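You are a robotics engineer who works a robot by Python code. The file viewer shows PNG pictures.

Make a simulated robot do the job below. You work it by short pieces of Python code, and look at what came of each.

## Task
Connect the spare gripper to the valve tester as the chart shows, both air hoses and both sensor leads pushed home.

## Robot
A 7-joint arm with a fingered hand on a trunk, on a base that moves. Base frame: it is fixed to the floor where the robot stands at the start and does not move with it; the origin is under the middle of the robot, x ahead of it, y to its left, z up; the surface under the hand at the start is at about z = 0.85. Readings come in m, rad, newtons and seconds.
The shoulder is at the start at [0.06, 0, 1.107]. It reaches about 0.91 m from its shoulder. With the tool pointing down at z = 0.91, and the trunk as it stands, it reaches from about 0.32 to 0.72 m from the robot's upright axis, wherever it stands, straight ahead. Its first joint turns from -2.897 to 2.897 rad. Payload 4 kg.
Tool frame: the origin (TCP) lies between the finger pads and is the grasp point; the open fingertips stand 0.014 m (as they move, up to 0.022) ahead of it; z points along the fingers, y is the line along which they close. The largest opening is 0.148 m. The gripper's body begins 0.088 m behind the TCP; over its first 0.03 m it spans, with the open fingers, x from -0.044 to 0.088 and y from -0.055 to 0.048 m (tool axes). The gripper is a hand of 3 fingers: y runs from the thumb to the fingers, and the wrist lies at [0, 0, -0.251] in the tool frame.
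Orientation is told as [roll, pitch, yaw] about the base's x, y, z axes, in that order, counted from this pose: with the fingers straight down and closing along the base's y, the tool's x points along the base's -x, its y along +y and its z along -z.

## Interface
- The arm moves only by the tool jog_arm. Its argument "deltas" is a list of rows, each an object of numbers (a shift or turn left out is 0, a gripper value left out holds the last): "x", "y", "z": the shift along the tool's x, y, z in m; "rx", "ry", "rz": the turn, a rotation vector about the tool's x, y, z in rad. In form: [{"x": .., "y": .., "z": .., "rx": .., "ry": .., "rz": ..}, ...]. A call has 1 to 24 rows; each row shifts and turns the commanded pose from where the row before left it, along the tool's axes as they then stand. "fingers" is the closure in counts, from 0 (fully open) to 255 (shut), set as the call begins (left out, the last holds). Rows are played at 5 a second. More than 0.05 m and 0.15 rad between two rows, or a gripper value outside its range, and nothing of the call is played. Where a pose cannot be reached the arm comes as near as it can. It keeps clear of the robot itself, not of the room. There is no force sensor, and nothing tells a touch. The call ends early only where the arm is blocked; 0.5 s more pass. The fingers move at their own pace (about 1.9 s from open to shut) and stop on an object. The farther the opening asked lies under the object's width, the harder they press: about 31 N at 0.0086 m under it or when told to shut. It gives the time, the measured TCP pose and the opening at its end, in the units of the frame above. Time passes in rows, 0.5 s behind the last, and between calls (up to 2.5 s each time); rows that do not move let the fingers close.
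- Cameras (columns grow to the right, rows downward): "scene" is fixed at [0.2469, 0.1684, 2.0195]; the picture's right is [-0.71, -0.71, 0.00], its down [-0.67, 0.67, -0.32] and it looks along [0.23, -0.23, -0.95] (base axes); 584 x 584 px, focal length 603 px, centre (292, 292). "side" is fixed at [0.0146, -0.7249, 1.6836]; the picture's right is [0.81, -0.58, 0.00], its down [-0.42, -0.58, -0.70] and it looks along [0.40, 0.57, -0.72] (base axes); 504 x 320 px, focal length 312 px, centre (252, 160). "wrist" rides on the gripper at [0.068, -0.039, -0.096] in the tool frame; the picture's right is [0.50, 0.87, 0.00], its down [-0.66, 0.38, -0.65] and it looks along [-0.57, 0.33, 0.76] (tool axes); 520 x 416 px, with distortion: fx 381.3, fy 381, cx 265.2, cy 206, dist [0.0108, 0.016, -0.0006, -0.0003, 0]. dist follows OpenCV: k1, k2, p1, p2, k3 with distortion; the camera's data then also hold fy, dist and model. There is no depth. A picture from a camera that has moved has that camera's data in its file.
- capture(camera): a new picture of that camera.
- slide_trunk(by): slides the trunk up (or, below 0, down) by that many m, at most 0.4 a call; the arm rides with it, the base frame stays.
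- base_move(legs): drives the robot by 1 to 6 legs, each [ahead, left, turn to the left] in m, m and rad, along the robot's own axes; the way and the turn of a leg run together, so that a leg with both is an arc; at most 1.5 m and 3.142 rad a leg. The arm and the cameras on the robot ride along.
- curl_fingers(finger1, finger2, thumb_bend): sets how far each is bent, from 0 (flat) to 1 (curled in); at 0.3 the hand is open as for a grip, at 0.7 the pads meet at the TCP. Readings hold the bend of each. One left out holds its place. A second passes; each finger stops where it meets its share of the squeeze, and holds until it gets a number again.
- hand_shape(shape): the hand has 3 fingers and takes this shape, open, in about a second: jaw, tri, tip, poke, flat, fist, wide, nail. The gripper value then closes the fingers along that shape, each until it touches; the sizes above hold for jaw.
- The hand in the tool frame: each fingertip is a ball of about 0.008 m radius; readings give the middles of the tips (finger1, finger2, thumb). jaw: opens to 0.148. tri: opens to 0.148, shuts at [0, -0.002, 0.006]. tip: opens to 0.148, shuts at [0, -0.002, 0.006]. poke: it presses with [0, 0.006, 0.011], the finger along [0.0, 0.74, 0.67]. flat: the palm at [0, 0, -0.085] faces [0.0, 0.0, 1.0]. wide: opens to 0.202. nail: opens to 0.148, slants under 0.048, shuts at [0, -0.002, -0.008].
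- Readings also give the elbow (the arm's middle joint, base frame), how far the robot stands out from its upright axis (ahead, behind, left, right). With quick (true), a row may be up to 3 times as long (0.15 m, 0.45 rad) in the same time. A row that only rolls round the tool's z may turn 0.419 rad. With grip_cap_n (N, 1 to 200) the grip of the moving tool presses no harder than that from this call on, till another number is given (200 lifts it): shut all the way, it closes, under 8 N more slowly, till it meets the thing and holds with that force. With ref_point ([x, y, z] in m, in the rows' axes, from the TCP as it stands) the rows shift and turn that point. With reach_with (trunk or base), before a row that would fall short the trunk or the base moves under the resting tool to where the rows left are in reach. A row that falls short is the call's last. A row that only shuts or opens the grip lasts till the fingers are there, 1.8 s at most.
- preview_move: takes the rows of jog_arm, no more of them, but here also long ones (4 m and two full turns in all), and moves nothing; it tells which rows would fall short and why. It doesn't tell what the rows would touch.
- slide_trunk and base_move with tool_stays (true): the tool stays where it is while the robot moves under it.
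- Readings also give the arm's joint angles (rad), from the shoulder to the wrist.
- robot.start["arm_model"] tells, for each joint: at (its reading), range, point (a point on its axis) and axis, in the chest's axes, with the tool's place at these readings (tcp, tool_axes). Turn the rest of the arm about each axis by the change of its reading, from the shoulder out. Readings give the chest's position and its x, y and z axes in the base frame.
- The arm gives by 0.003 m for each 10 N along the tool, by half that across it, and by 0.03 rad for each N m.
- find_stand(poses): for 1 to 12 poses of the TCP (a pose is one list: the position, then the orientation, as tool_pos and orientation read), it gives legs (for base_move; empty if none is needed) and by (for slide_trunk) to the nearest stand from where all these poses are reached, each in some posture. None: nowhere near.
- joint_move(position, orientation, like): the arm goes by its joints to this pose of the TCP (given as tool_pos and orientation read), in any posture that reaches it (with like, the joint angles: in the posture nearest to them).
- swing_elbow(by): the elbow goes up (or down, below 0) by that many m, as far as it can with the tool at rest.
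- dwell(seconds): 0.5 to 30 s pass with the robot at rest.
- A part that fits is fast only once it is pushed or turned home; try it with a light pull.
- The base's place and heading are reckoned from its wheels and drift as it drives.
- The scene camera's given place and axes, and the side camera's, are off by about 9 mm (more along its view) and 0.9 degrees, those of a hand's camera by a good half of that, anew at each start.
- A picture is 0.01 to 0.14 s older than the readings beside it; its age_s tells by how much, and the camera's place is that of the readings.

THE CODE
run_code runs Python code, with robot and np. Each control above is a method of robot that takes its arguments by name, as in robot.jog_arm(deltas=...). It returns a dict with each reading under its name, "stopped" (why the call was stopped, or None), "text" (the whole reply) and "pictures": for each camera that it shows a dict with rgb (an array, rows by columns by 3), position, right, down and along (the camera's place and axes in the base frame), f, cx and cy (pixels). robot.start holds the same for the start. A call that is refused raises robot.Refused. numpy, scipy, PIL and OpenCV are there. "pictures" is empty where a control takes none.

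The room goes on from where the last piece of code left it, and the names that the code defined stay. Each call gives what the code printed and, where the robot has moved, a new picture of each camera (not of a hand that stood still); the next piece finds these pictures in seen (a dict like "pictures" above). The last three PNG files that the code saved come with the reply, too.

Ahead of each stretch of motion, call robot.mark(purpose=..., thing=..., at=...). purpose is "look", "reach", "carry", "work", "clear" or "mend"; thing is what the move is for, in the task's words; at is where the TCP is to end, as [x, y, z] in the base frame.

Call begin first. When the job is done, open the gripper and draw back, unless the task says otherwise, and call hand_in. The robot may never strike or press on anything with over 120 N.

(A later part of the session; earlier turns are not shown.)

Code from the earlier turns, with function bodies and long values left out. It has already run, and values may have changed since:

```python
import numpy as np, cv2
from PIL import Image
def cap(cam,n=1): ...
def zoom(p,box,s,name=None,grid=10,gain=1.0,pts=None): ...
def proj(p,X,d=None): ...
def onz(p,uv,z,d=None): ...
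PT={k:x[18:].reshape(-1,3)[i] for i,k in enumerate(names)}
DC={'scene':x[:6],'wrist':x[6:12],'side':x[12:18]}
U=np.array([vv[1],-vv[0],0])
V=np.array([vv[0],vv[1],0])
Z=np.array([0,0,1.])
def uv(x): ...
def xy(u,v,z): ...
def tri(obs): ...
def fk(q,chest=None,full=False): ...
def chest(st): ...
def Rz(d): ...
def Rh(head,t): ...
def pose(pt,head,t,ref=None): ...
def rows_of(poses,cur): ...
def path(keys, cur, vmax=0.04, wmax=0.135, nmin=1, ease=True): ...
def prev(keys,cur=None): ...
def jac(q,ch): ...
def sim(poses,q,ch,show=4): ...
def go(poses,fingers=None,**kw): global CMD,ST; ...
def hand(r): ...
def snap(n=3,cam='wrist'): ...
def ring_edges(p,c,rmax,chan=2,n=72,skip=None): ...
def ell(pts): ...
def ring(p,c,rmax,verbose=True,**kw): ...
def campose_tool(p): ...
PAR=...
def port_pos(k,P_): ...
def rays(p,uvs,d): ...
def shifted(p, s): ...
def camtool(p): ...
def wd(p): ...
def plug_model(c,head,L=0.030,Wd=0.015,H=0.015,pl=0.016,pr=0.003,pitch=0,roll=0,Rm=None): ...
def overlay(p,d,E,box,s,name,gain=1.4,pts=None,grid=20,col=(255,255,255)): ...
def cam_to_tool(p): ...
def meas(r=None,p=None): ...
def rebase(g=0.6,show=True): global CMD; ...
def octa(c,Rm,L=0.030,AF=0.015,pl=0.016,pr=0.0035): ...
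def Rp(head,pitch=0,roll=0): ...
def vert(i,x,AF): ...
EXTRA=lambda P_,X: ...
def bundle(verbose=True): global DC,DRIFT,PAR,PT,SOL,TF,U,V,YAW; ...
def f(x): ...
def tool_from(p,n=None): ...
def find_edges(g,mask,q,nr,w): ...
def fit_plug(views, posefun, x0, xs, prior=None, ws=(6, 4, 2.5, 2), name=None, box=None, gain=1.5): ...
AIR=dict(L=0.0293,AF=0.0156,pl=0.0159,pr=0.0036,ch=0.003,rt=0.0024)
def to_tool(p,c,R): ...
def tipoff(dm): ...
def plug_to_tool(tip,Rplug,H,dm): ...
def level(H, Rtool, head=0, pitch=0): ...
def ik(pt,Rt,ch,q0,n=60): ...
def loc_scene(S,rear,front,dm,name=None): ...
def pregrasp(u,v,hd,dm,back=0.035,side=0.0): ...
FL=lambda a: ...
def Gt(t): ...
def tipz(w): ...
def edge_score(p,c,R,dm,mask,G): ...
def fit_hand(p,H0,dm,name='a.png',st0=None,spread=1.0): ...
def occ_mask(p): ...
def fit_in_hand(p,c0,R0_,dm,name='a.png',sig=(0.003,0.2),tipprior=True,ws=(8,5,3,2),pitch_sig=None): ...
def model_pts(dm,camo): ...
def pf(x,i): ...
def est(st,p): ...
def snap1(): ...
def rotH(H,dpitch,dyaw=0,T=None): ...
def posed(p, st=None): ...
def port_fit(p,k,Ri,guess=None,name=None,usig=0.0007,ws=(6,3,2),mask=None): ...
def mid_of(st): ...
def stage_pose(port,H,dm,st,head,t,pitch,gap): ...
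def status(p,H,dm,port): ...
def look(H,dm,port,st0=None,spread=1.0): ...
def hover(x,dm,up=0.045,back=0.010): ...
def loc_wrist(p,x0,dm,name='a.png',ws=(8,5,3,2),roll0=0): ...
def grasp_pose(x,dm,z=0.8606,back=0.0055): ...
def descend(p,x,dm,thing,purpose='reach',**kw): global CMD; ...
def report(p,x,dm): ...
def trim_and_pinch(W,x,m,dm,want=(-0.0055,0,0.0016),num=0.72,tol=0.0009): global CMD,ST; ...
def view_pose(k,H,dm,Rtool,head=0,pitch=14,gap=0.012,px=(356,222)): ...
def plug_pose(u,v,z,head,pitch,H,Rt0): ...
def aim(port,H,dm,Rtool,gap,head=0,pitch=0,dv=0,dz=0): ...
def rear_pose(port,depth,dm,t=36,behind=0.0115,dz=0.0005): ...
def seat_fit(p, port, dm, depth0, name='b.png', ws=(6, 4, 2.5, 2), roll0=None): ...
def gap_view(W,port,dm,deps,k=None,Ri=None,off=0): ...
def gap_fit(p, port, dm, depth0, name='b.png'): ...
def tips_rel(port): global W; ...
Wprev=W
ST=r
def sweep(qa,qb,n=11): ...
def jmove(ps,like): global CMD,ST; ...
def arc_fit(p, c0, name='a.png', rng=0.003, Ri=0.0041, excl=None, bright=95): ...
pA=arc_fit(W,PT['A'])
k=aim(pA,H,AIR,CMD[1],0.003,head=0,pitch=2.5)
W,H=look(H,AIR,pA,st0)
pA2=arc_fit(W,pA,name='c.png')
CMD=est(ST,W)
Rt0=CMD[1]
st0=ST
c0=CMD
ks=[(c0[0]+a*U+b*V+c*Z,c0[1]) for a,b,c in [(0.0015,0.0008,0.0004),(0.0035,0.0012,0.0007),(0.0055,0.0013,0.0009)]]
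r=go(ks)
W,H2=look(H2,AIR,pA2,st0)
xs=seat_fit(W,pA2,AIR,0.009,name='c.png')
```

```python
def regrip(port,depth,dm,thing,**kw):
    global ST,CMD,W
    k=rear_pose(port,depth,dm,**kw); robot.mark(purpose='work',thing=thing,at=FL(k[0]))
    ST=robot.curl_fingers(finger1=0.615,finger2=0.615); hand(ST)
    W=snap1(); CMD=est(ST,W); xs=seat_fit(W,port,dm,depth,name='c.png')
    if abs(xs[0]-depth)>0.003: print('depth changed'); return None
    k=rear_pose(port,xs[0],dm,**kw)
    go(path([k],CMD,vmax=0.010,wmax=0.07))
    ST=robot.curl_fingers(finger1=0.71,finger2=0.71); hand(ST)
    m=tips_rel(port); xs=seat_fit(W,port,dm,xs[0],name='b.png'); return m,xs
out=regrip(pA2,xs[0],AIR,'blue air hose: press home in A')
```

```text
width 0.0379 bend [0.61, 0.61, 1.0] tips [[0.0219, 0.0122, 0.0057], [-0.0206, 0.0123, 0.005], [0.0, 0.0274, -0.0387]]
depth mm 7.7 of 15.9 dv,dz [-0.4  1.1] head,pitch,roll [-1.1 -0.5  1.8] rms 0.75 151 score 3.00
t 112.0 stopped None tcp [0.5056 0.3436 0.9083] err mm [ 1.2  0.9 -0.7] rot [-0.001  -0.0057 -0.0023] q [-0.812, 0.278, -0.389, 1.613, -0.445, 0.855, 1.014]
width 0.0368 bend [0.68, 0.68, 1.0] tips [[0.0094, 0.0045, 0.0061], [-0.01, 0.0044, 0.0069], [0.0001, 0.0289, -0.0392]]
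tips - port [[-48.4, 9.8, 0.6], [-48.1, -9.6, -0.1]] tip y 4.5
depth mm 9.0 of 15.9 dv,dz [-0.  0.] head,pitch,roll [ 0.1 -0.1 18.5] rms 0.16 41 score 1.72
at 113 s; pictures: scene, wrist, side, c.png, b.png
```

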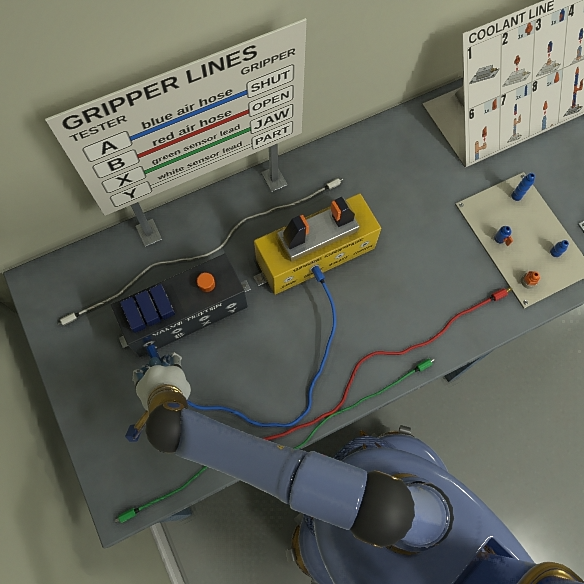

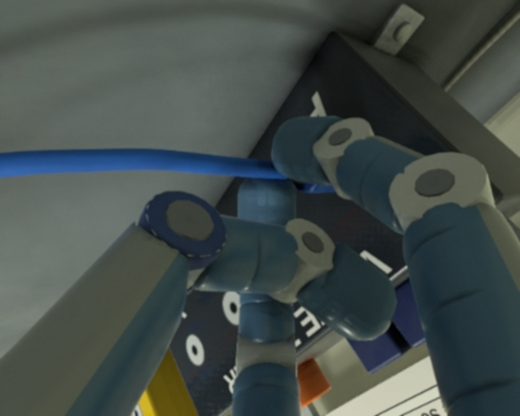

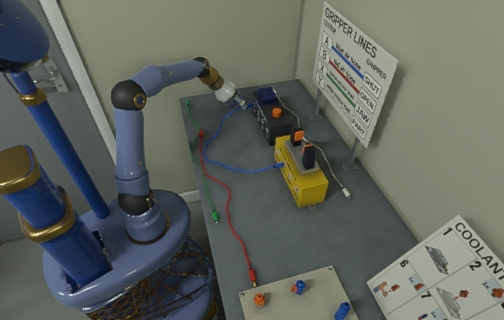

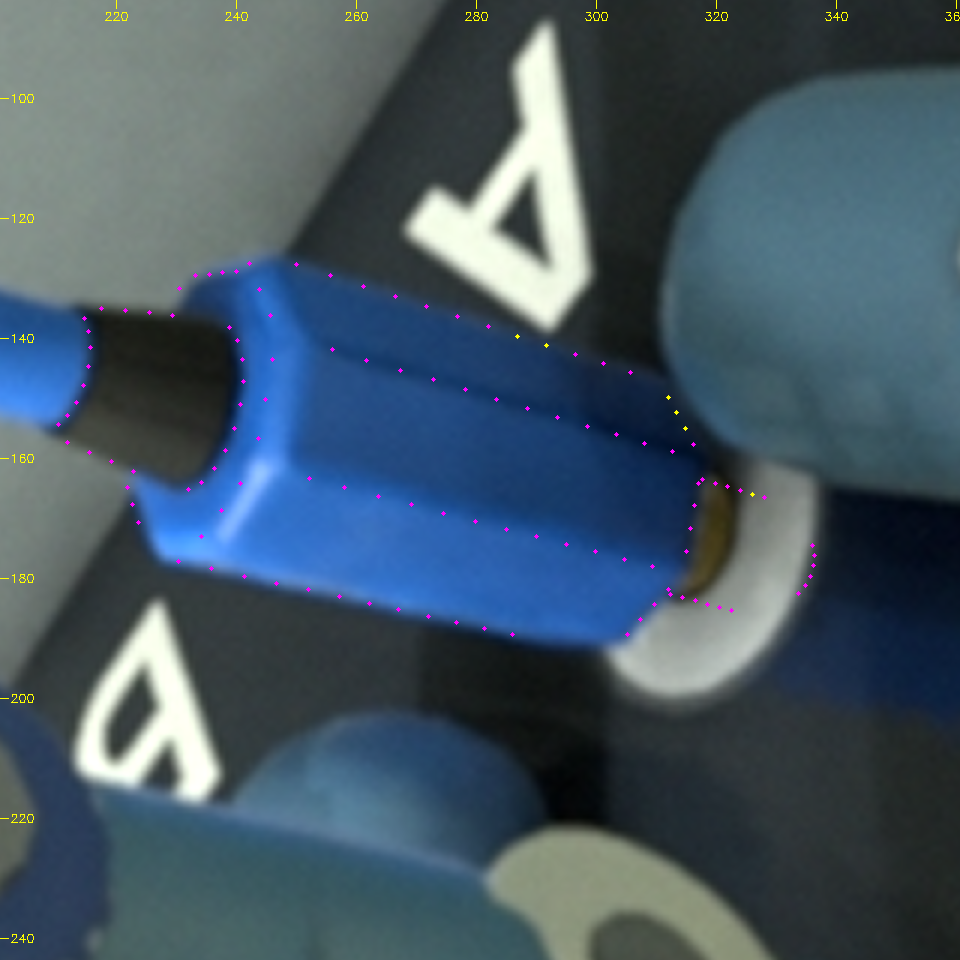

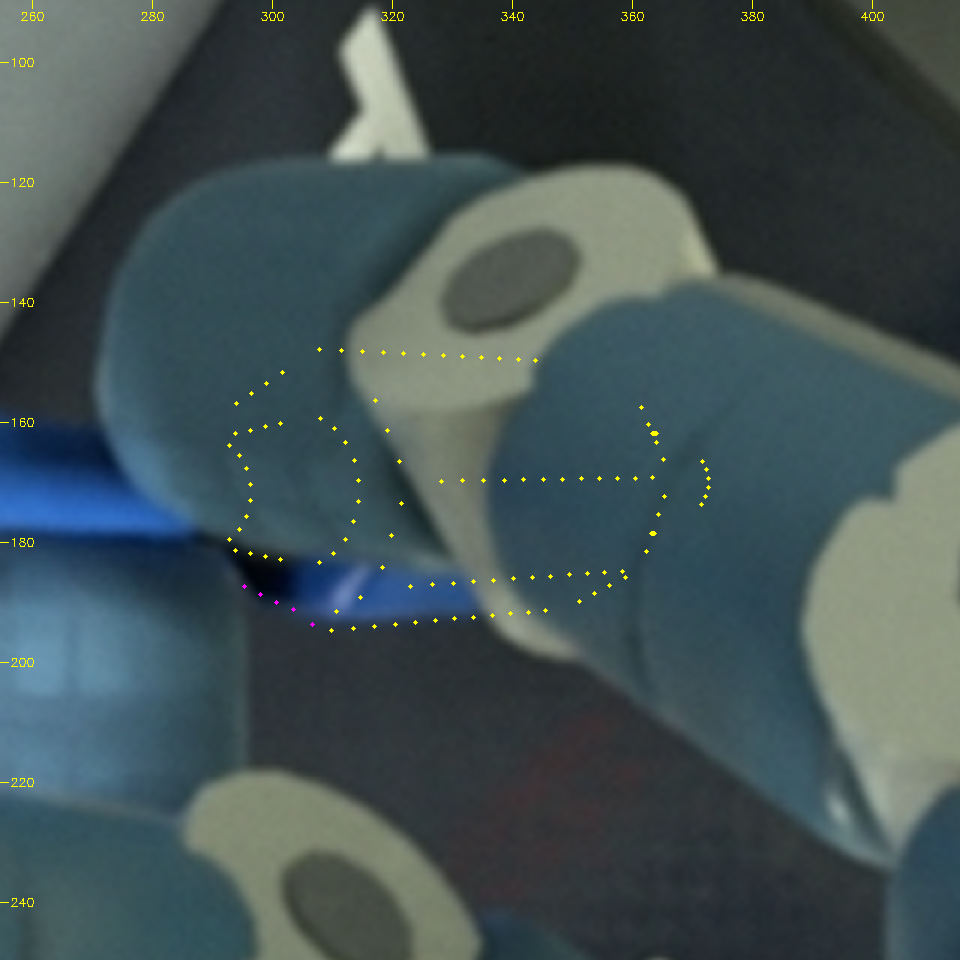

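```python
CMD=est(ST,W); N0=CMD
def push_pose(s,s0=0.0035,k=0.16,dv=0,dz=0): return (N0[0]+s*U+(max(0,s-s0)*k+dz)*Z+dv*V,N0[1])
ks=[push_pose(s*1e-3) for s in (3,6,9,12,15,18,20.5,22.5)]
robot.mark(purpose='work',thing='blue air hose: press home in A',at=FL(ks[-1][0]))
r=go(ks); hand(r); m=tips_rel(pA2)
zoom(W,(200,80,420,260),4.5,'a.png',20,1.5)
```

```text
t 115.3 stopped None tcp [0.5219 0.3446 0.913 ] err mm [-6.4  1.4  1.3] rot [0.002  0.0068 0.0035] q [-0.763, 0.318, -0.379, 1.545, -0.394, 0.869, 0.946]
width 0.0393 bend [0.71, 0.71, 1.0] tips [[0.0095, -0.0016, 0.0039], [-0.0089, -0.0016, 0.0051], [-0.0002, 0.0278, -0.04]]
tips - port [[-38.3, 11.5, 2.0], [-37.6, -6.9, 1.1]] tip y -1.6
at 115 s; pictures: scene, wrist, side, a.png
```

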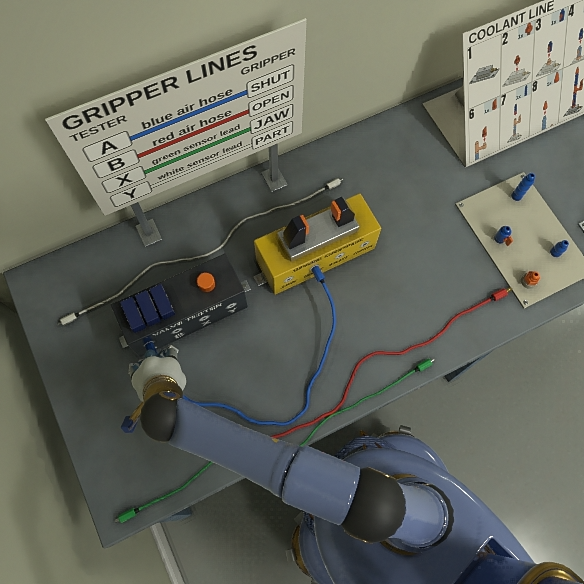

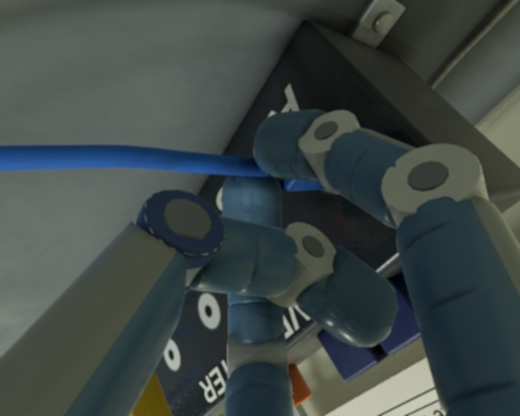

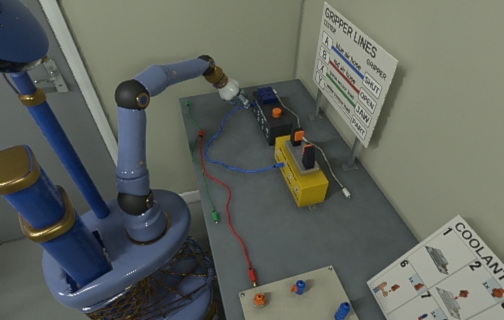

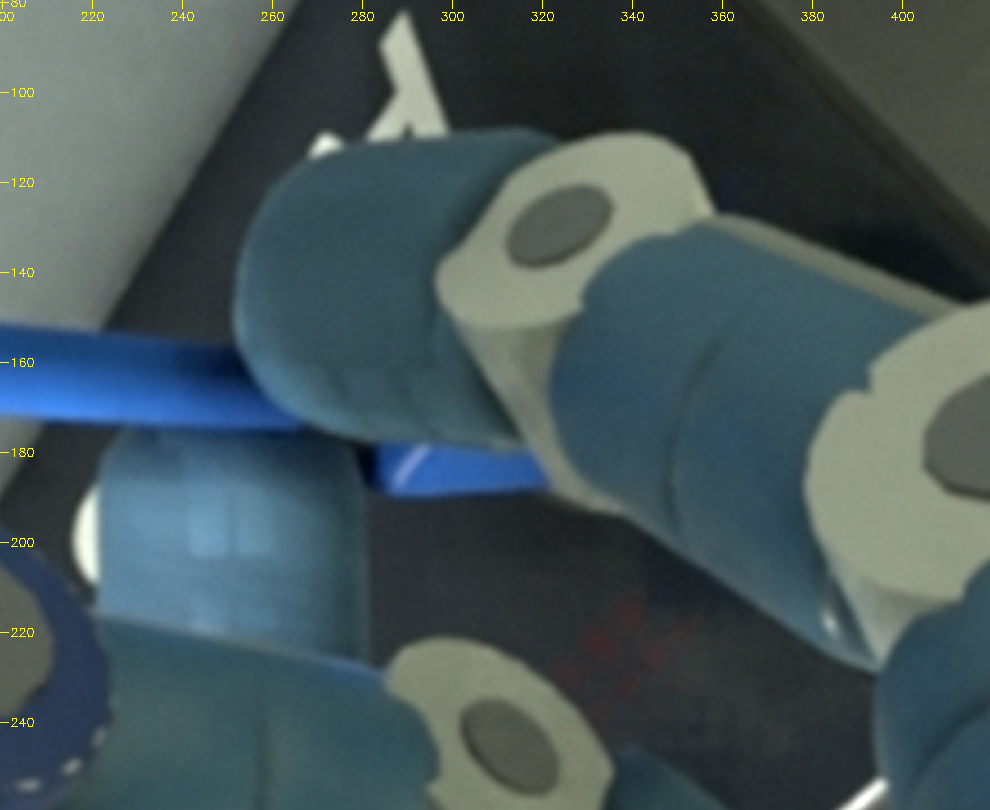

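```python
r=go([push_pose(0.024,dv=-0.001,dz=-0.0004),push_pose(0.0255,dv=-0.0015,dz=-0.0007)]); m=tips_rel(pA2)
robot.mark(purpose='work',thing='blue air hose: light pull at A',at=FL(N0[0]+0.005*U))
r=go([(N0[0]+s*U+z*Z-0.0005*V,N0[1]) for s,z in [(0.020,0.0022),(0.014,0.001),(0.009,0),(0.0065,-0.0004),(0.005,-0.0006)]]); hand(r); m=tips_rel(pA2)
ST=robot.curl_fingers(finger1=0.61,finger2=0.61); W=snap1(); xg=gap_fit(W,pA2,AIR,0.0148)
```

```text
t 116.3 stopped None tcp [0.523  0.3438 0.9126] err mm [-8.3  2.1  1.2] rot [0.002  0.0068 0.0045] q [-0.752, 0.321, -0.379, 1.541, -0.387, 0.864, 0.934]
tips - port [[-37.7, 11.0, 1.7], [-37.3, -8.7, 2.0]] tip y -2.6
t 117.8 stopped None tcp [0.5106 0.3427 0.9076] err mm [-0.2  0.1 -0.4] rot [-0.     -0.0002  0.0015] q [-0.796, 0.29, -0.386, 1.599, -0.435, 0.852, 0.997]
width 0.0365 bend [0.68, 0.68, 1.0] tips [[0.0091, 0.0067, 0.0064], [-0.0091, 0.0063, 0.0063], [0.0001, 0.0287, -0.0404]]
tips - port [[-41.7, 9.6, 0.3], [-42.1, -8.6, 0.2]] tip y 6.5
depth mm 13.0 of 15.9 dv,dz [0.6 0.7] head,pitch,roll [-0.5  1.1  1.6] rms 0.63 114 score 3.00
GAP mm 2.6 +- 0.4 dv,dz [0.8 0.6] head,pitch [0.2 1.3] ring pts 16 rms 0.74
at 119 s; pictures: scene, wrist, side, b.png
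```

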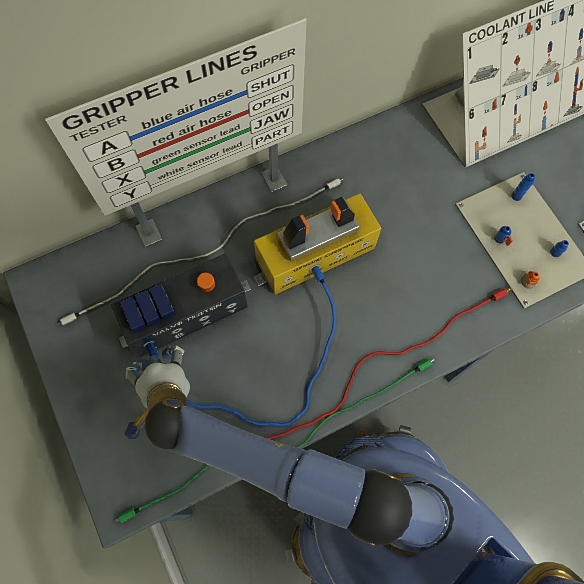

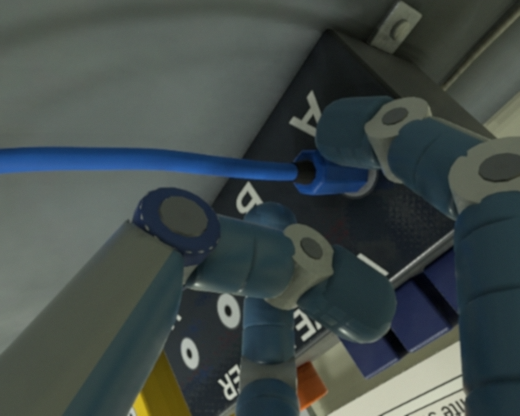

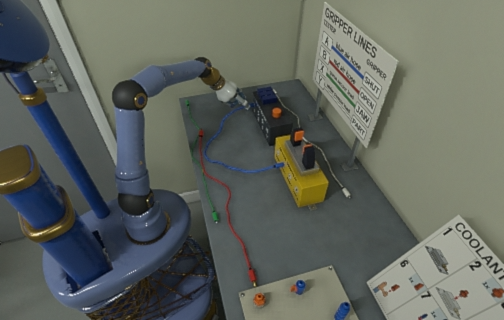

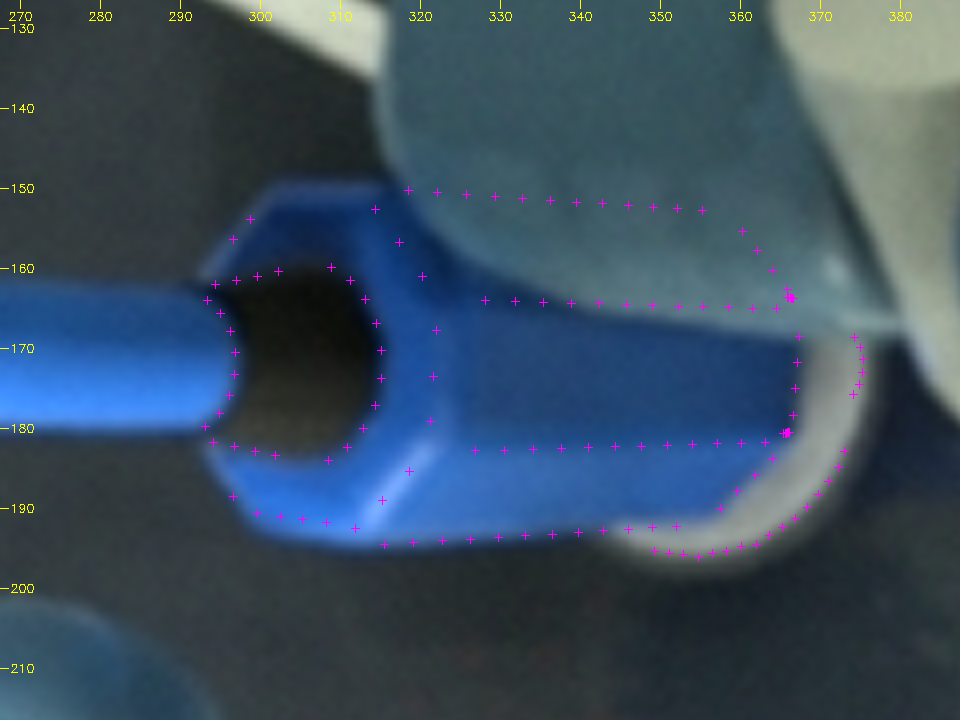

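```python
for k,v in list(globals().items()):
    if isinstance(v,dict) and 'rgbf' in v and 'st' in v: print(k,v['st']['t'],np.round(uv(v['st']['tool_pos']),3),v['st'].get('bend'))
WA=snap(4); xg=gap_fit(WA,pA2,AIR,0.0148)
S=cap('scene',6)
def scene_depth(S,port,dm,name=None):
    pf=lambda x,i:(port+x[1]*V+U*(x[0]-dm['pl']-dm['L']/2),Rp(0),dm)
    x,sd,rms,n=fit_plug([(S,S,DC['scene'],None)],pf,[0.014,0],[1e-3,1e-3],ws=(1.5,1.2,1.0),name=name,box=16); print(x,sd,rms,n)
ims=[]
for k in ('A','SHUT'):
    P_=PT[k]+0.001*Z; q=proj(S,P_,DC['scene']); bx=(int(q[0])-12,int(q[1])-8,int(q[0])+20,int(q[1])+24)
    ims.append(overlay(S,DC['scene'],octa(P_+U*(0.0148-AIR['pl']-AIR['L']/2),Rp(0),AIR['L'],AIR['AF'],AIR['pl'],AIR['pr'])[:24],bx,20,None,1.5,pts=[q],grid=10))
Image.fromarray(np.hstack(ims)).save('a.png')
```

```text
W0 0.0 [ 0.291 -0.162  1.253] [0.3, 0.3, 0.3]
w 28.0 [0.415 0.311 0.892] [0.95, 0.62, 0.66]
W1 3.5 [0.453 0.288 0.957] [0.62, 0.62, 0.62]
W2 4.8 [0.453 0.288 0.957] [0.91, 0.62, 0.62]
W3 6.1 [0.465 0.283 0.894] [0.95, 0.62, 0.36]
W4 7.0 [0.465 0.283 0.895] [0.95, 0.61, 0.62]
W5 8.0 [0.465 0.283 0.895] [0.95, 0.61, 0.62]
W6 10.6 [0.463 0.308 0.867] [0.95, 0.62, 0.61]
W7 12.4 [0.462 0.306 0.868] [0.95, 0.6, 0.78]
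W8 15.8 [0.51  0.352 0.907] [0.95, 0.69, 0.72]
W9 24.1 [0.416 0.293 0.905] [0.95, 0.56, 0.66]
W10 25.8 [0.414 0.309 0.864] [0.95, 0.57, 0.66]
W11 26.7 [0.416 0.309 0.865] [0.95, 0.6, 0.66]
W12 28.0 [0.415 0.311 0.892] [0.95, 0.62, 0.66]
W13 30.0 [0.416 0.31  0.865] [0.95, 0.56, 0.66]
W14 31.2 [0.415 0.311 0.866] [0.95, 0.65, 0.63]
W15 32.3 [0.415 0.311 0.867] [0.95, 0.64, 0.82]
W16 38.8 [0.429 0.283 0.908] [0.61, 0.61, 1.0]
W17 40.3 [0.426 0.299 0.862] [0.61, 0.61, 1.0]
W18 42.6 [0.426 0.3   0.866] [0.64, 0.64, 0.99]
W19 44.0 [0.427 0.298 0.894] [0.65, 0.65, 0.99]
W20 47.5 [0.507 0.356 0.905] [0.65, 0.64, 0.99]
Wa 57.8 [0.513 0.346 0.899] [0.67, 0.65, 1.0]
Wb 57.8 [0.513 0.346 0.899] [0.67, 0.65, 1.0]
Wc 58.8 [0.523 0.343 0.902] [0.69, 0.69, 1.0]
W 118.8 [0.511 0.343 0.908] [0.61, 0.61, 1.0]
Wq 77.1 [ 0.538 -0.015  0.915] [0.61, 0.61, 1.0]
Wprev 90.4 [ 0.512 -0.016  0.909] [0.61, 0.61, 1.0]
depth mm 11.8 of 15.9 dv,dz [1.  1.1] head,pitch,roll [-0.9  0.6  1.3] rms 0.74 119 score 3.02
GAP mm 2.4 +- 0.4 dv,dz [0.8 0.6] head,pitch [0.4 1.4] ring pts 16 rms 0.67
at 119 s; pictures: b.png, a.png
```

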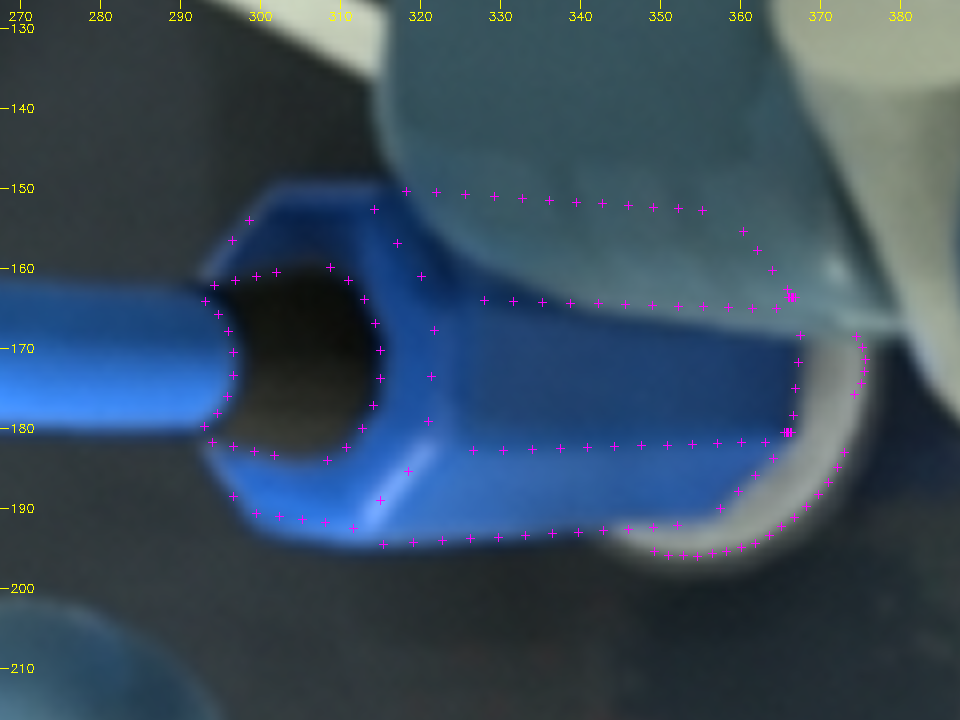

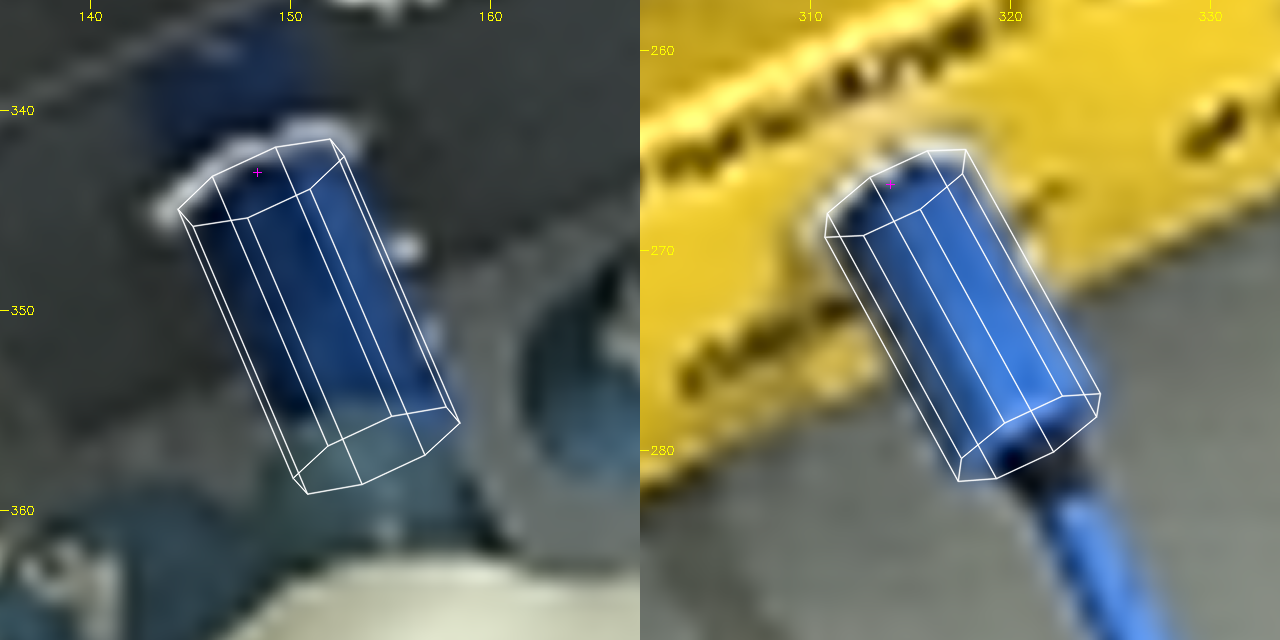

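```python
pS=PT['SHUT']+0.0012*Z
xg2=gap_fit(Wprev,pS,AIR,0.0148,name=None)
qa=proj(posed(WA),pA2,DC['wrist']); qs_=proj(posed(Wprev),pS,DC['wrist']); print(qa,qs_)
Image.fromarray(np.hstack([zoom(WA,(330,155,390,205),12,None,10,1.8),zoom(Wprev,(330,155,390,205),12,None,10,2.2)])).save('a.png')
for P_,y in ((WA,173),(Wprev,173)):
    print(np.round(P_['rgbf'][y-1:y+2,358:384,0].mean(0)).astype(int))
```

```text
depth mm 14.5 of 15.9 dv,dz [-1.3  0.2] head,pitch,roll [-0.5  2.1 -2.8] rms 0.48 107 score 2.89
GAP mm 2.3 +- 0.4 dv,dz [-0.1  0.4] head,pitch [0.7 1.4] ring pts 15 rms 0.52
[351.3684 172.5632] [350.4624 167.1468]
[16 16 15 15 15 15 14 14 15 22 37 51 59 64 67 72 75 70 50 32 21 14 11 13 25 51]
[ 25  24  23  23  23  22  26  40  56  62  64  66  69  66  53  39  48  72  84  88  88  89  94 100 106 108]
at 119 s; pictures: a.png
```

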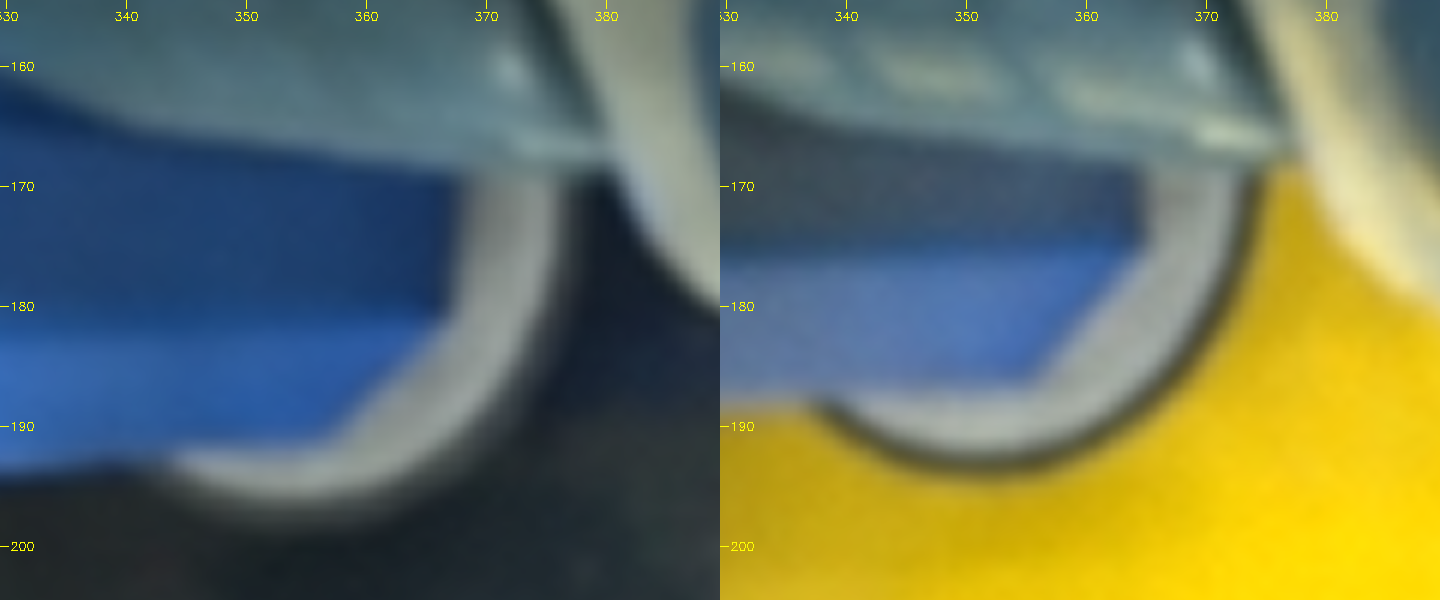

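```python
D=cap('side',6)
zoom(D,(170,85,290,300),5,'a.png',10,1.6)
zoom(S,(100,280,520,550),3,'b.png',20,1.4)
zs=PAR['zt']+0.004
for nm,pxs in dict(red=[(500,294),(470,306),(450,323),(440,335),(420,346),(400,353),(375,353),(360,360),(350,385),(338,406),(320,418),(300,427),(270,438)],green=[(425,365),(400,378),(370,392),(345,405),(325,420),(303,446),(205,468),(185,486),(150,503),(127,515)],blue=[(333,300),(330,340),(318,380),(308,412),(295,423),(265,424),(235,412),(200,406)]).items():
    print(nm,[tuple(np.round(uv(onz(S,p,zs,DC['scene']))[:2],3).tolist()) for p in pxs])
```

```text
red [(0.354, -0.344), (0.359, -0.274), (0.346, -0.218), (0.334, -0.187), (0.332, -0.139), (0.337, -0.095), (0.359, -0.05), (0.36, -0.017), (0.325, 0.025), (0.299, 0.065), (0.294, 0.107), (0.296, 0.15), (0.303, 0.21)]
green [(0.294, -0.128), (0.293, -0.07), (0.295, -0.003), (0.295, 0.052), (0.286, 0.1), (0.262, 0.16), (0.308, 0.343), (0.295, 0.389), (0.296, 0.458), (0.295, 0.503)]
blue [(0.496, -0.027), (0.423, 0.018), (0.362, 0.077), (0.315, 0.123), (0.307, 0.155), (0.331, 0.207), (0.377, 0.249), (0.418, 0.305)]
at 119 s; pictures: a.png, b.png
```

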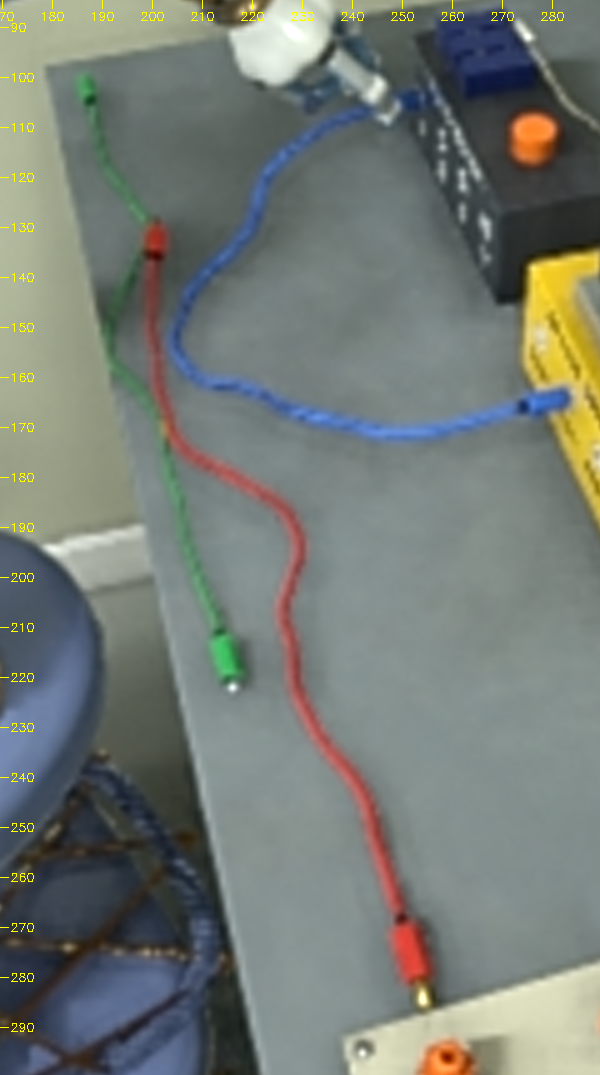

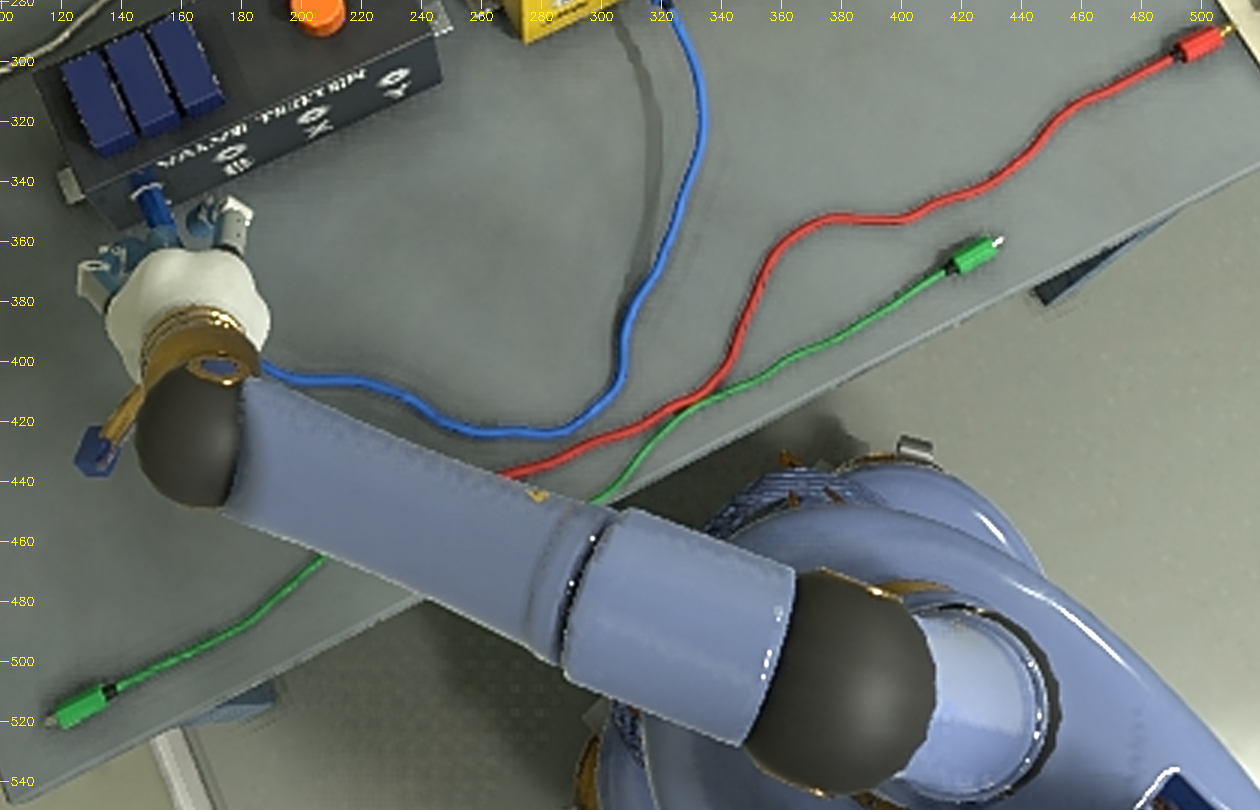

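```python
zoom(S,(475,275,525,315),16,'b.png',10,1.3)
xr=loc_scene(S,(492.5,297.5),(506,291),AIR,'a.png')
W=snap1(); CMD=est(ST,W); ch=chest(ST)
k1=(CMD[0]+0.025*Z-0.006*U,CMD[1]); k2=(CMD[0]+0.06*Z-0.03*U-0.015*V,CMD[1])
pp=path([k1,k2],CMD,vmax=0.03); q1=sim(pp,ST['joint angles'],ch,9)
hv=hover(xr,AIR,up=0.045,back=0.010)
qs,e=ik(hv[0],hv[1],ch,[0.9,0.0,0,1.8,0,1.2,1.0],150); print('goal',np.round(qs,2),e); sweep(q1,qs)
```

```text
picked [ 0.3535 -0.3407] -90.6 fit [  0.354   -0.3397 -88.7835] sd [0.0002 0.0003 1.0411] 0.5799322377532452 110
0 [-0.8   0.27 -0.38  1.56 -0.43  0.92  0.97] d 0.521 elbow [0.12 0.12 1.17] err 0.0000
2 [-0.84  0.17 -0.38  1.57 -0.46  1.01  0.97] d 0.520 elbow [0.1  0.1  1.18] err 0.0000
goal [ 1.01  0.06 -0.    1.77 -0.33  1.07  0.99] 4.595024264855153e-16
0.0 tcp [0.481 0.328 0.968] cam [0.393 0.396 1.022] elbow [0.1  0.1  1.18] toolz [ 0.59 -0.   -0.81]
0.1 tcp [0.516 0.259 0.96 ] cam [0.441 0.339 1.017] elbow [0.12 0.09 1.18] toolz [ 0.56 -0.09 -0.82]
0.2 tcp [0.539 0.186 0.953] cam [0.479 0.276 1.012] elbow [0.12 0.07 1.18] toolz [ 0.52 -0.16 -0.84]
0.3 tcp [0.551 0.111 0.946] cam [0.507 0.209 1.008] elbow [0.13 0.06 1.18] toolz [ 0.47 -0.23 -0.85]
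0.4 tcp [0.551 0.037 0.94 ] cam [0.524 0.14  1.004] elbow [0.13 0.04 1.19] toolz [ 0.41 -0.29 -0.87]
0.5 tcp [ 0.541 -0.035  0.934] cam [0.531 0.07  1.   ] elbow [0.13 0.03 1.19] toolz [ 0.34 -0.33 -0.88]
0.6 tcp [ 0.52  -0.103  0.928] cam [0.527 0.001 0.996] elbow [0.13 0.02 1.19] toolz [ 0.28 -0.36 -0.89]
0.7 tcp [ 0.489 -0.166  0.923] cam [ 0.513 -0.066  0.992] elbow [0.12 0.01 1.19] toolz [ 0.21 -0.38 -0.9 ]
0.8 tcp [ 0.451 -0.223  0.917] cam [ 0.49  -0.129  0.989] elbow [ 0.12 -0.    1.19] toolz [ 0.14 -0.39 -0.91]
0.9 tcp [ 0.405 -0.272  0.912] cam [ 0.459 -0.188  0.985] elbow [ 0.11 -0.01  1.19] toolz [ 0.07 -0.39 -0.92]
1.0 tcp [ 0.353 -0.313  0.908] cam [ 0.42  -0.24   0.982] elbow [ 0.1  -0.02  1.19] toolz [ 0.01 -0.37 -0.93]
at 119 s; pictures: b.png, a.png
```

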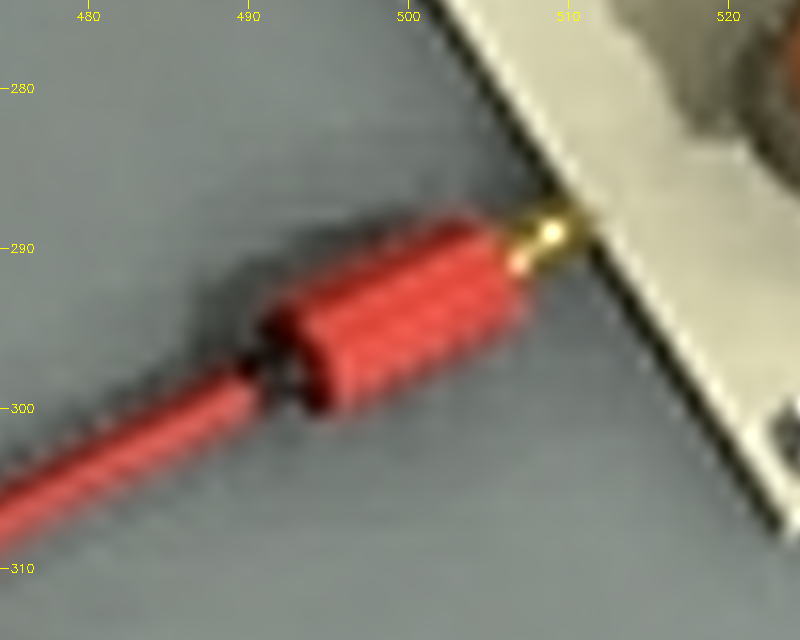

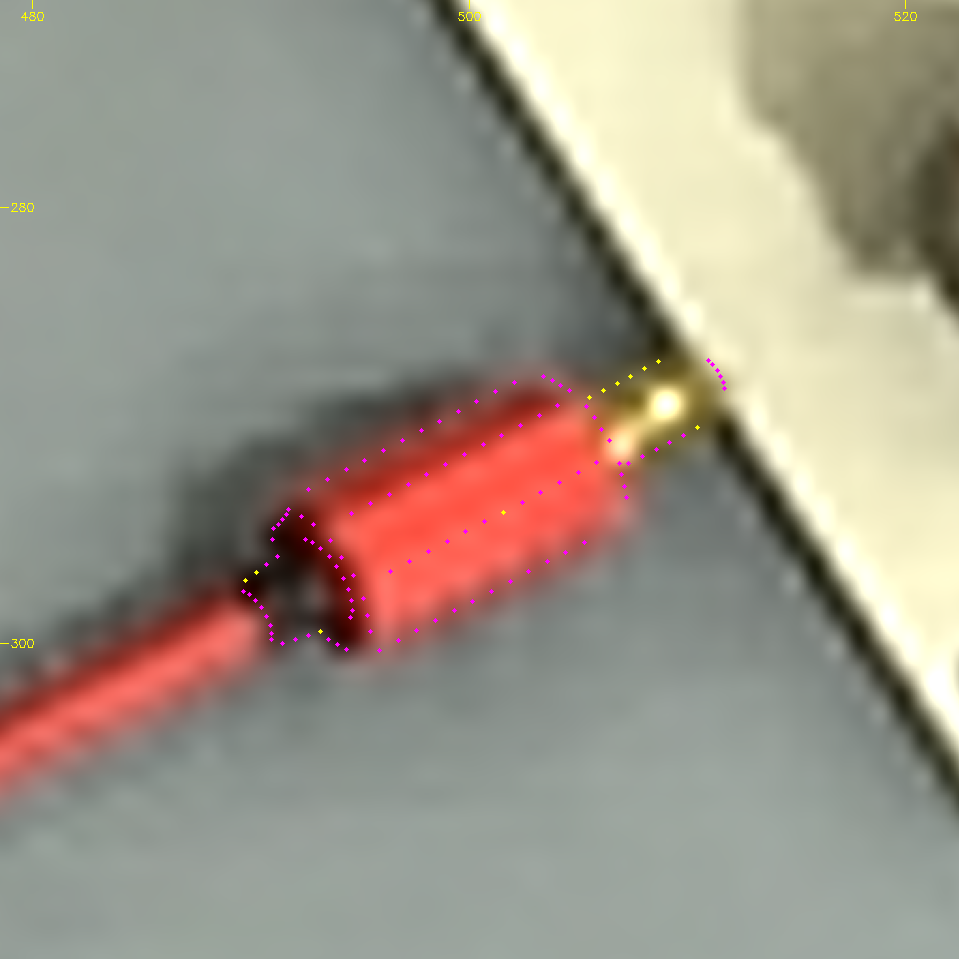

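```python
k1=(CMD[0]+0.03*Z-0.006*U,CMD[1])
k2=pose(xy(0.485,0.27,0.965),-8,30)
k3=pose(xy(0.45,-0.05,0.975),-50,22)
k4=pose(xy(0.37,-0.28,0.935),-84,22)
pp=path([k1,k2,k3,k4,hv],CMD,vmax=0.042); print(len(pp)); print(prev(pp)); q=sim(pp,ST['joint angles'],ch,2)
g=grasp_pose(xr,AIR); q=sim([g],q,ch)
pp2=path([pose(xy(0.42,-0.27,0.89),-45,30),pose(xy(0.50,-0.14,0.905),0,26),pose(xy(0.535,-0.13,0.905),0,22),pose(xy(0.51,-0.13,0.905),0,36)],g); q=sim(pp2,q,ch,3)
```

```text
19
every row is in reach
fingertips at the last pose, as now bent (base frame): [[0.248, -0.431, 0.908], [0.207, -0.418, 0.908], [0.228, -0.423, 0.955]]
0 [-0.8   0.27 -0.38  1.55 -0.42  0.91  0.97] d 0.523 elbow [0.12 0.13 1.17] err 0.0000
2 [-0.79  0.13 -0.4   1.58 -0.39  1.1   0.97] d 0.517 elbow [0.1  0.08 1.19] err 0.0000
4 [-0.76  0.   -0.45  1.68 -0.42  1.18  1.06] d 0.494 elbow [0.09 0.04 1.19] err 0.0000
6 [-0.69 -0.09 -0.52  1.74 -0.44  1.24  1.1 ] d 0.481 elbow [0.07 0.01 1.19] err 0.0000
8 [-0.6  -0.13 -0.61  1.76 -0.44  1.28  1.09] d 0.478 elbow [ 0.06 -0.    1.19] err 0.0000
10 [-0.51 -0.15 -0.72  1.75 -0.43  1.31  1.07] d 0.480 elbow [ 0.06 -0.01  1.19] err 0.0001
12 [-0.42 -0.17 -0.82  1.76 -0.46  1.31  1.09] d 0.476 elbow [ 0.05 -0.02  1.19] err 0.0001
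14 [-0.33 -0.14 -0.96  1.78 -0.46  1.25  1.08] d 0.473 elbow [ 0.05 -0.02  1.19] err 0.0000
16 [-0.23  0.02 -1.17  1.76 -0.3   1.14  0.97] d 0.477 elbow [0.09 0.   1.19] err 0.0000
18 [-0.09  0.16 -1.22  1.77 -0.13  1.04  0.83] d 0.474 elbow [0.13 0.02 1.19] err 0.0000
0 [ 0.    0.25 -1.18  1.86 -0.04  0.9   0.76] d 0.454 elbow [0.16 0.02 1.18] err 0.0000
0 [-0.02  0.21 -1.18  1.87 -0.07  0.87  0.73] d 0.450 elbow [0.15 0.02 1.18] err 0.0000
3 [-0.19 -0.03 -1.15  1.97 -0.3   0.76  0.59] d 0.426 elbow [ 0.08 -0.01  1.19] err 0.0000
6 [-0.31 -0.19 -1.13  2.01 -0.35  0.73  0.32] d 0.416 elbow [ 0.04 -0.03  1.19] err 0.0001
9 [-0.55 -0.27 -1.19  1.97 -0.27  0.81 -0.01] d 0.426 elbow [ 0.03 -0.06  1.18] err 0.0001
12 [-1.26 -0.23 -1.82  1.79 -0.13  0.84 -0.23] d 0.470 elbow [ 0.09 -0.07  1.18] err 0.0000
14 [-0.51 -0.18 -1.18  2.01  0.11  0.61 -0.46] d 0.415 elbow [ 0.05 -0.04  1.19] err 0.0000
at 119 s; pictures: scene, wrist, side
```

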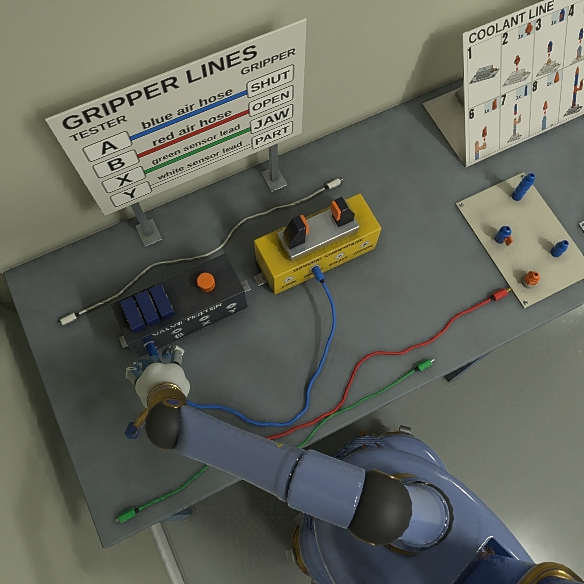

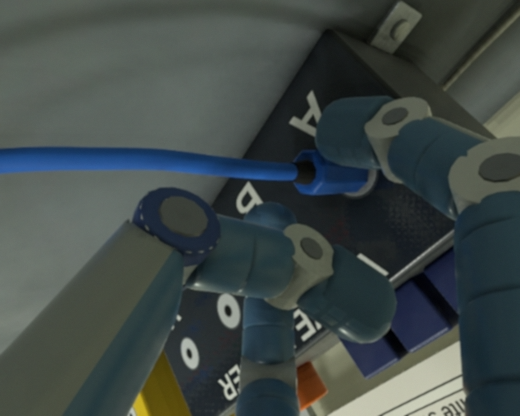

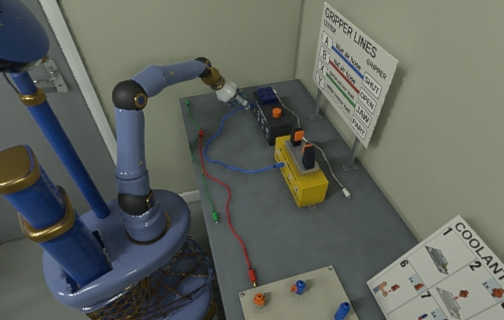

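```python
k2=pose(xy(0.48,0.28,0.965),-8,30); k3=pose(xy(0.42,0.12,0.985),-28,24)
pp=path([k1,k2,k3],CMD,vmax=0.042); print(len(pp)); q1=sim(pp,ST['joint angles'],ch,20); sweep(q1,qs)
q=sim([g],qs,ch); q=sim(pp2,q,ch,3)
```

```text
8
0 [-0.8   0.27 -0.38  1.55 -0.42  0.91  0.97] d 0.523 elbow [0.12 0.13 1.17] err 0.0000
7 [-0.75 -0.19 -0.46  1.79 -0.47  1.35  1.17] d 0.471 elbow [ 0.06 -0.02  1.19] err 0.0000
0.0 tcp [0.41  0.125 0.987] cam [0.376 0.22  1.058] elbow [ 0.06 -0.02  1.19] toolz [ 0.36 -0.19 -0.91]
0.1 tcp [0.426 0.088 0.982] cam [0.402 0.187 1.053] elbow [ 0.05 -0.01  1.19] toolz [ 0.34 -0.23 -0.91]
0.2 tcp [0.439 0.048 0.977] cam [0.425 0.149 1.047] elbow [0.06 0.   1.19] toolz [ 0.32 -0.27 -0.91]
0.3 tcp [0.448 0.006 0.97 ] cam [0.445 0.108 1.041] elbow [0.06 0.01 1.19] toolz [ 0.29 -0.31 -0.91]
0.4 tcp [ 0.451 -0.039  0.963] cam [0.459 0.063 1.033] elbow [0.07 0.01 1.19] toolz [ 0.25 -0.34 -0.91]
0.5 tcp [ 0.45  -0.085  0.955] cam [0.469 0.015 1.026] elbow [0.07 0.01 1.19] toolz [ 0.21 -0.36 -0.91]
0.6 tcp [ 0.443 -0.132  0.947] cam [ 0.472 -0.035  1.018] elbow [0.08 0.01 1.19] toolz [ 0.17 -0.37 -0.91]
0.7 tcp [ 0.43  -0.179  0.938] cam [ 0.47  -0.086  1.009] elbow [0.09 0.01 1.19] toolz [ 0.13 -0.38 -0.91]
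0.8 tcp [ 0.411 -0.226  0.928] cam [ 0.46  -0.138  1.   ] elbow [0.09 0.   1.19] toolz [ 0.08 -0.39 -0.92]
0.9 tcp [ 0.385 -0.271  0.918] cam [ 0.443 -0.189  0.991] elbow [ 0.1  -0.01  1.19] toolz [ 0.04 -0.38 -0.92]
1.0 tcp [ 0.353 -0.313  0.908] cam [ 0.42  -0.24   0.982] elbow [ 0.1  -0.02  1.19] toolz [ 0.01 -0.37 -0.93]
0 [ 1.02  0.11 -0.01  1.86 -0.35  0.94  1.02] d 0.454 elbow [ 0.11 -0.03  1.19] err 0.0000
0 [ 1.02  0.09 -0.    1.87 -0.35  0.91  0.96] d 0.450 elbow [ 0.11 -0.02  1.19] err 0.0000
3 [ 1.02 -0.01  0.03  1.97 -0.25  0.76  0.55] d 0.426 elbow [0.08 0.   1.19] err 0.0000
6 [ 0.97 -0.07  0.03  2.01 -0.02  0.69  0.04] d 0.416 elbow [0.07 0.01 1.19] err 0.0000
9 [ 0.88 -0.08  0.04  1.97  0.18  0.8  -0.4 ] d 0.426 elbow [0.07 0.02 1.19] err 0.0000
12 [ 0.82  0.08  0.09  1.79  0.23  0.85 -0.51] d 0.470 elbow [ 0.11 -0.01  1.19] err 0.0000
14 [ 0.87 -0.06  0.06  2.01  0.46  0.66 -0.76] d 0.415 elbow [0.07 0.01 1.19] err 0.0000
at 119 s; pictures: none, as the robot has not moved
```

```python
robot.mark(purpose='clear',thing='blue air hose',at=FL(k3[0]))
go(pp)
robot.mark(purpose='reach',thing='red air hose (right plug)',at=FL(hv[0]))
r=jmove(hv,qs); hand(r)
W=snap1(); x=loc_wrist(W,xr,AIR)
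S=cap('scene',4); zoom(S,(190,410,290,490),10,'b.png',10,1.4)
```

```text
t 120.9 stopped None tcp [0.4125 0.1219 0.9864] err mm [ 2.4 -3.3 -0.2] rot [ 0.004   0.0011 -0.0016] q [-0.703, -0.185, -0.433, 1.782, -0.454, 1.344, 1.15]
t 124.0 stopped None tcp [ 0.3539 -0.3124  0.9072] err mm [ 0.5  0.7 -0.4] rot [-0.0044 -0.0007 -0.0009] q [0.803, 0.061, -0.218, 1.782, -0.316, 1.061, 0.981]
width 0.0366 bend [0.61, 0.61, 1.0] tips [[0.0212, 0.0127, 0.0064], [-0.0207, 0.0134, 0.0067], [0.0007, 0.0294, -0.0379]]
plug [  0.3534  -0.34   -89.3258   2.2525   1.276 ] rms 0.58 102
at 124 s; pictures: scene, wrist, side, a.png, b.png
```

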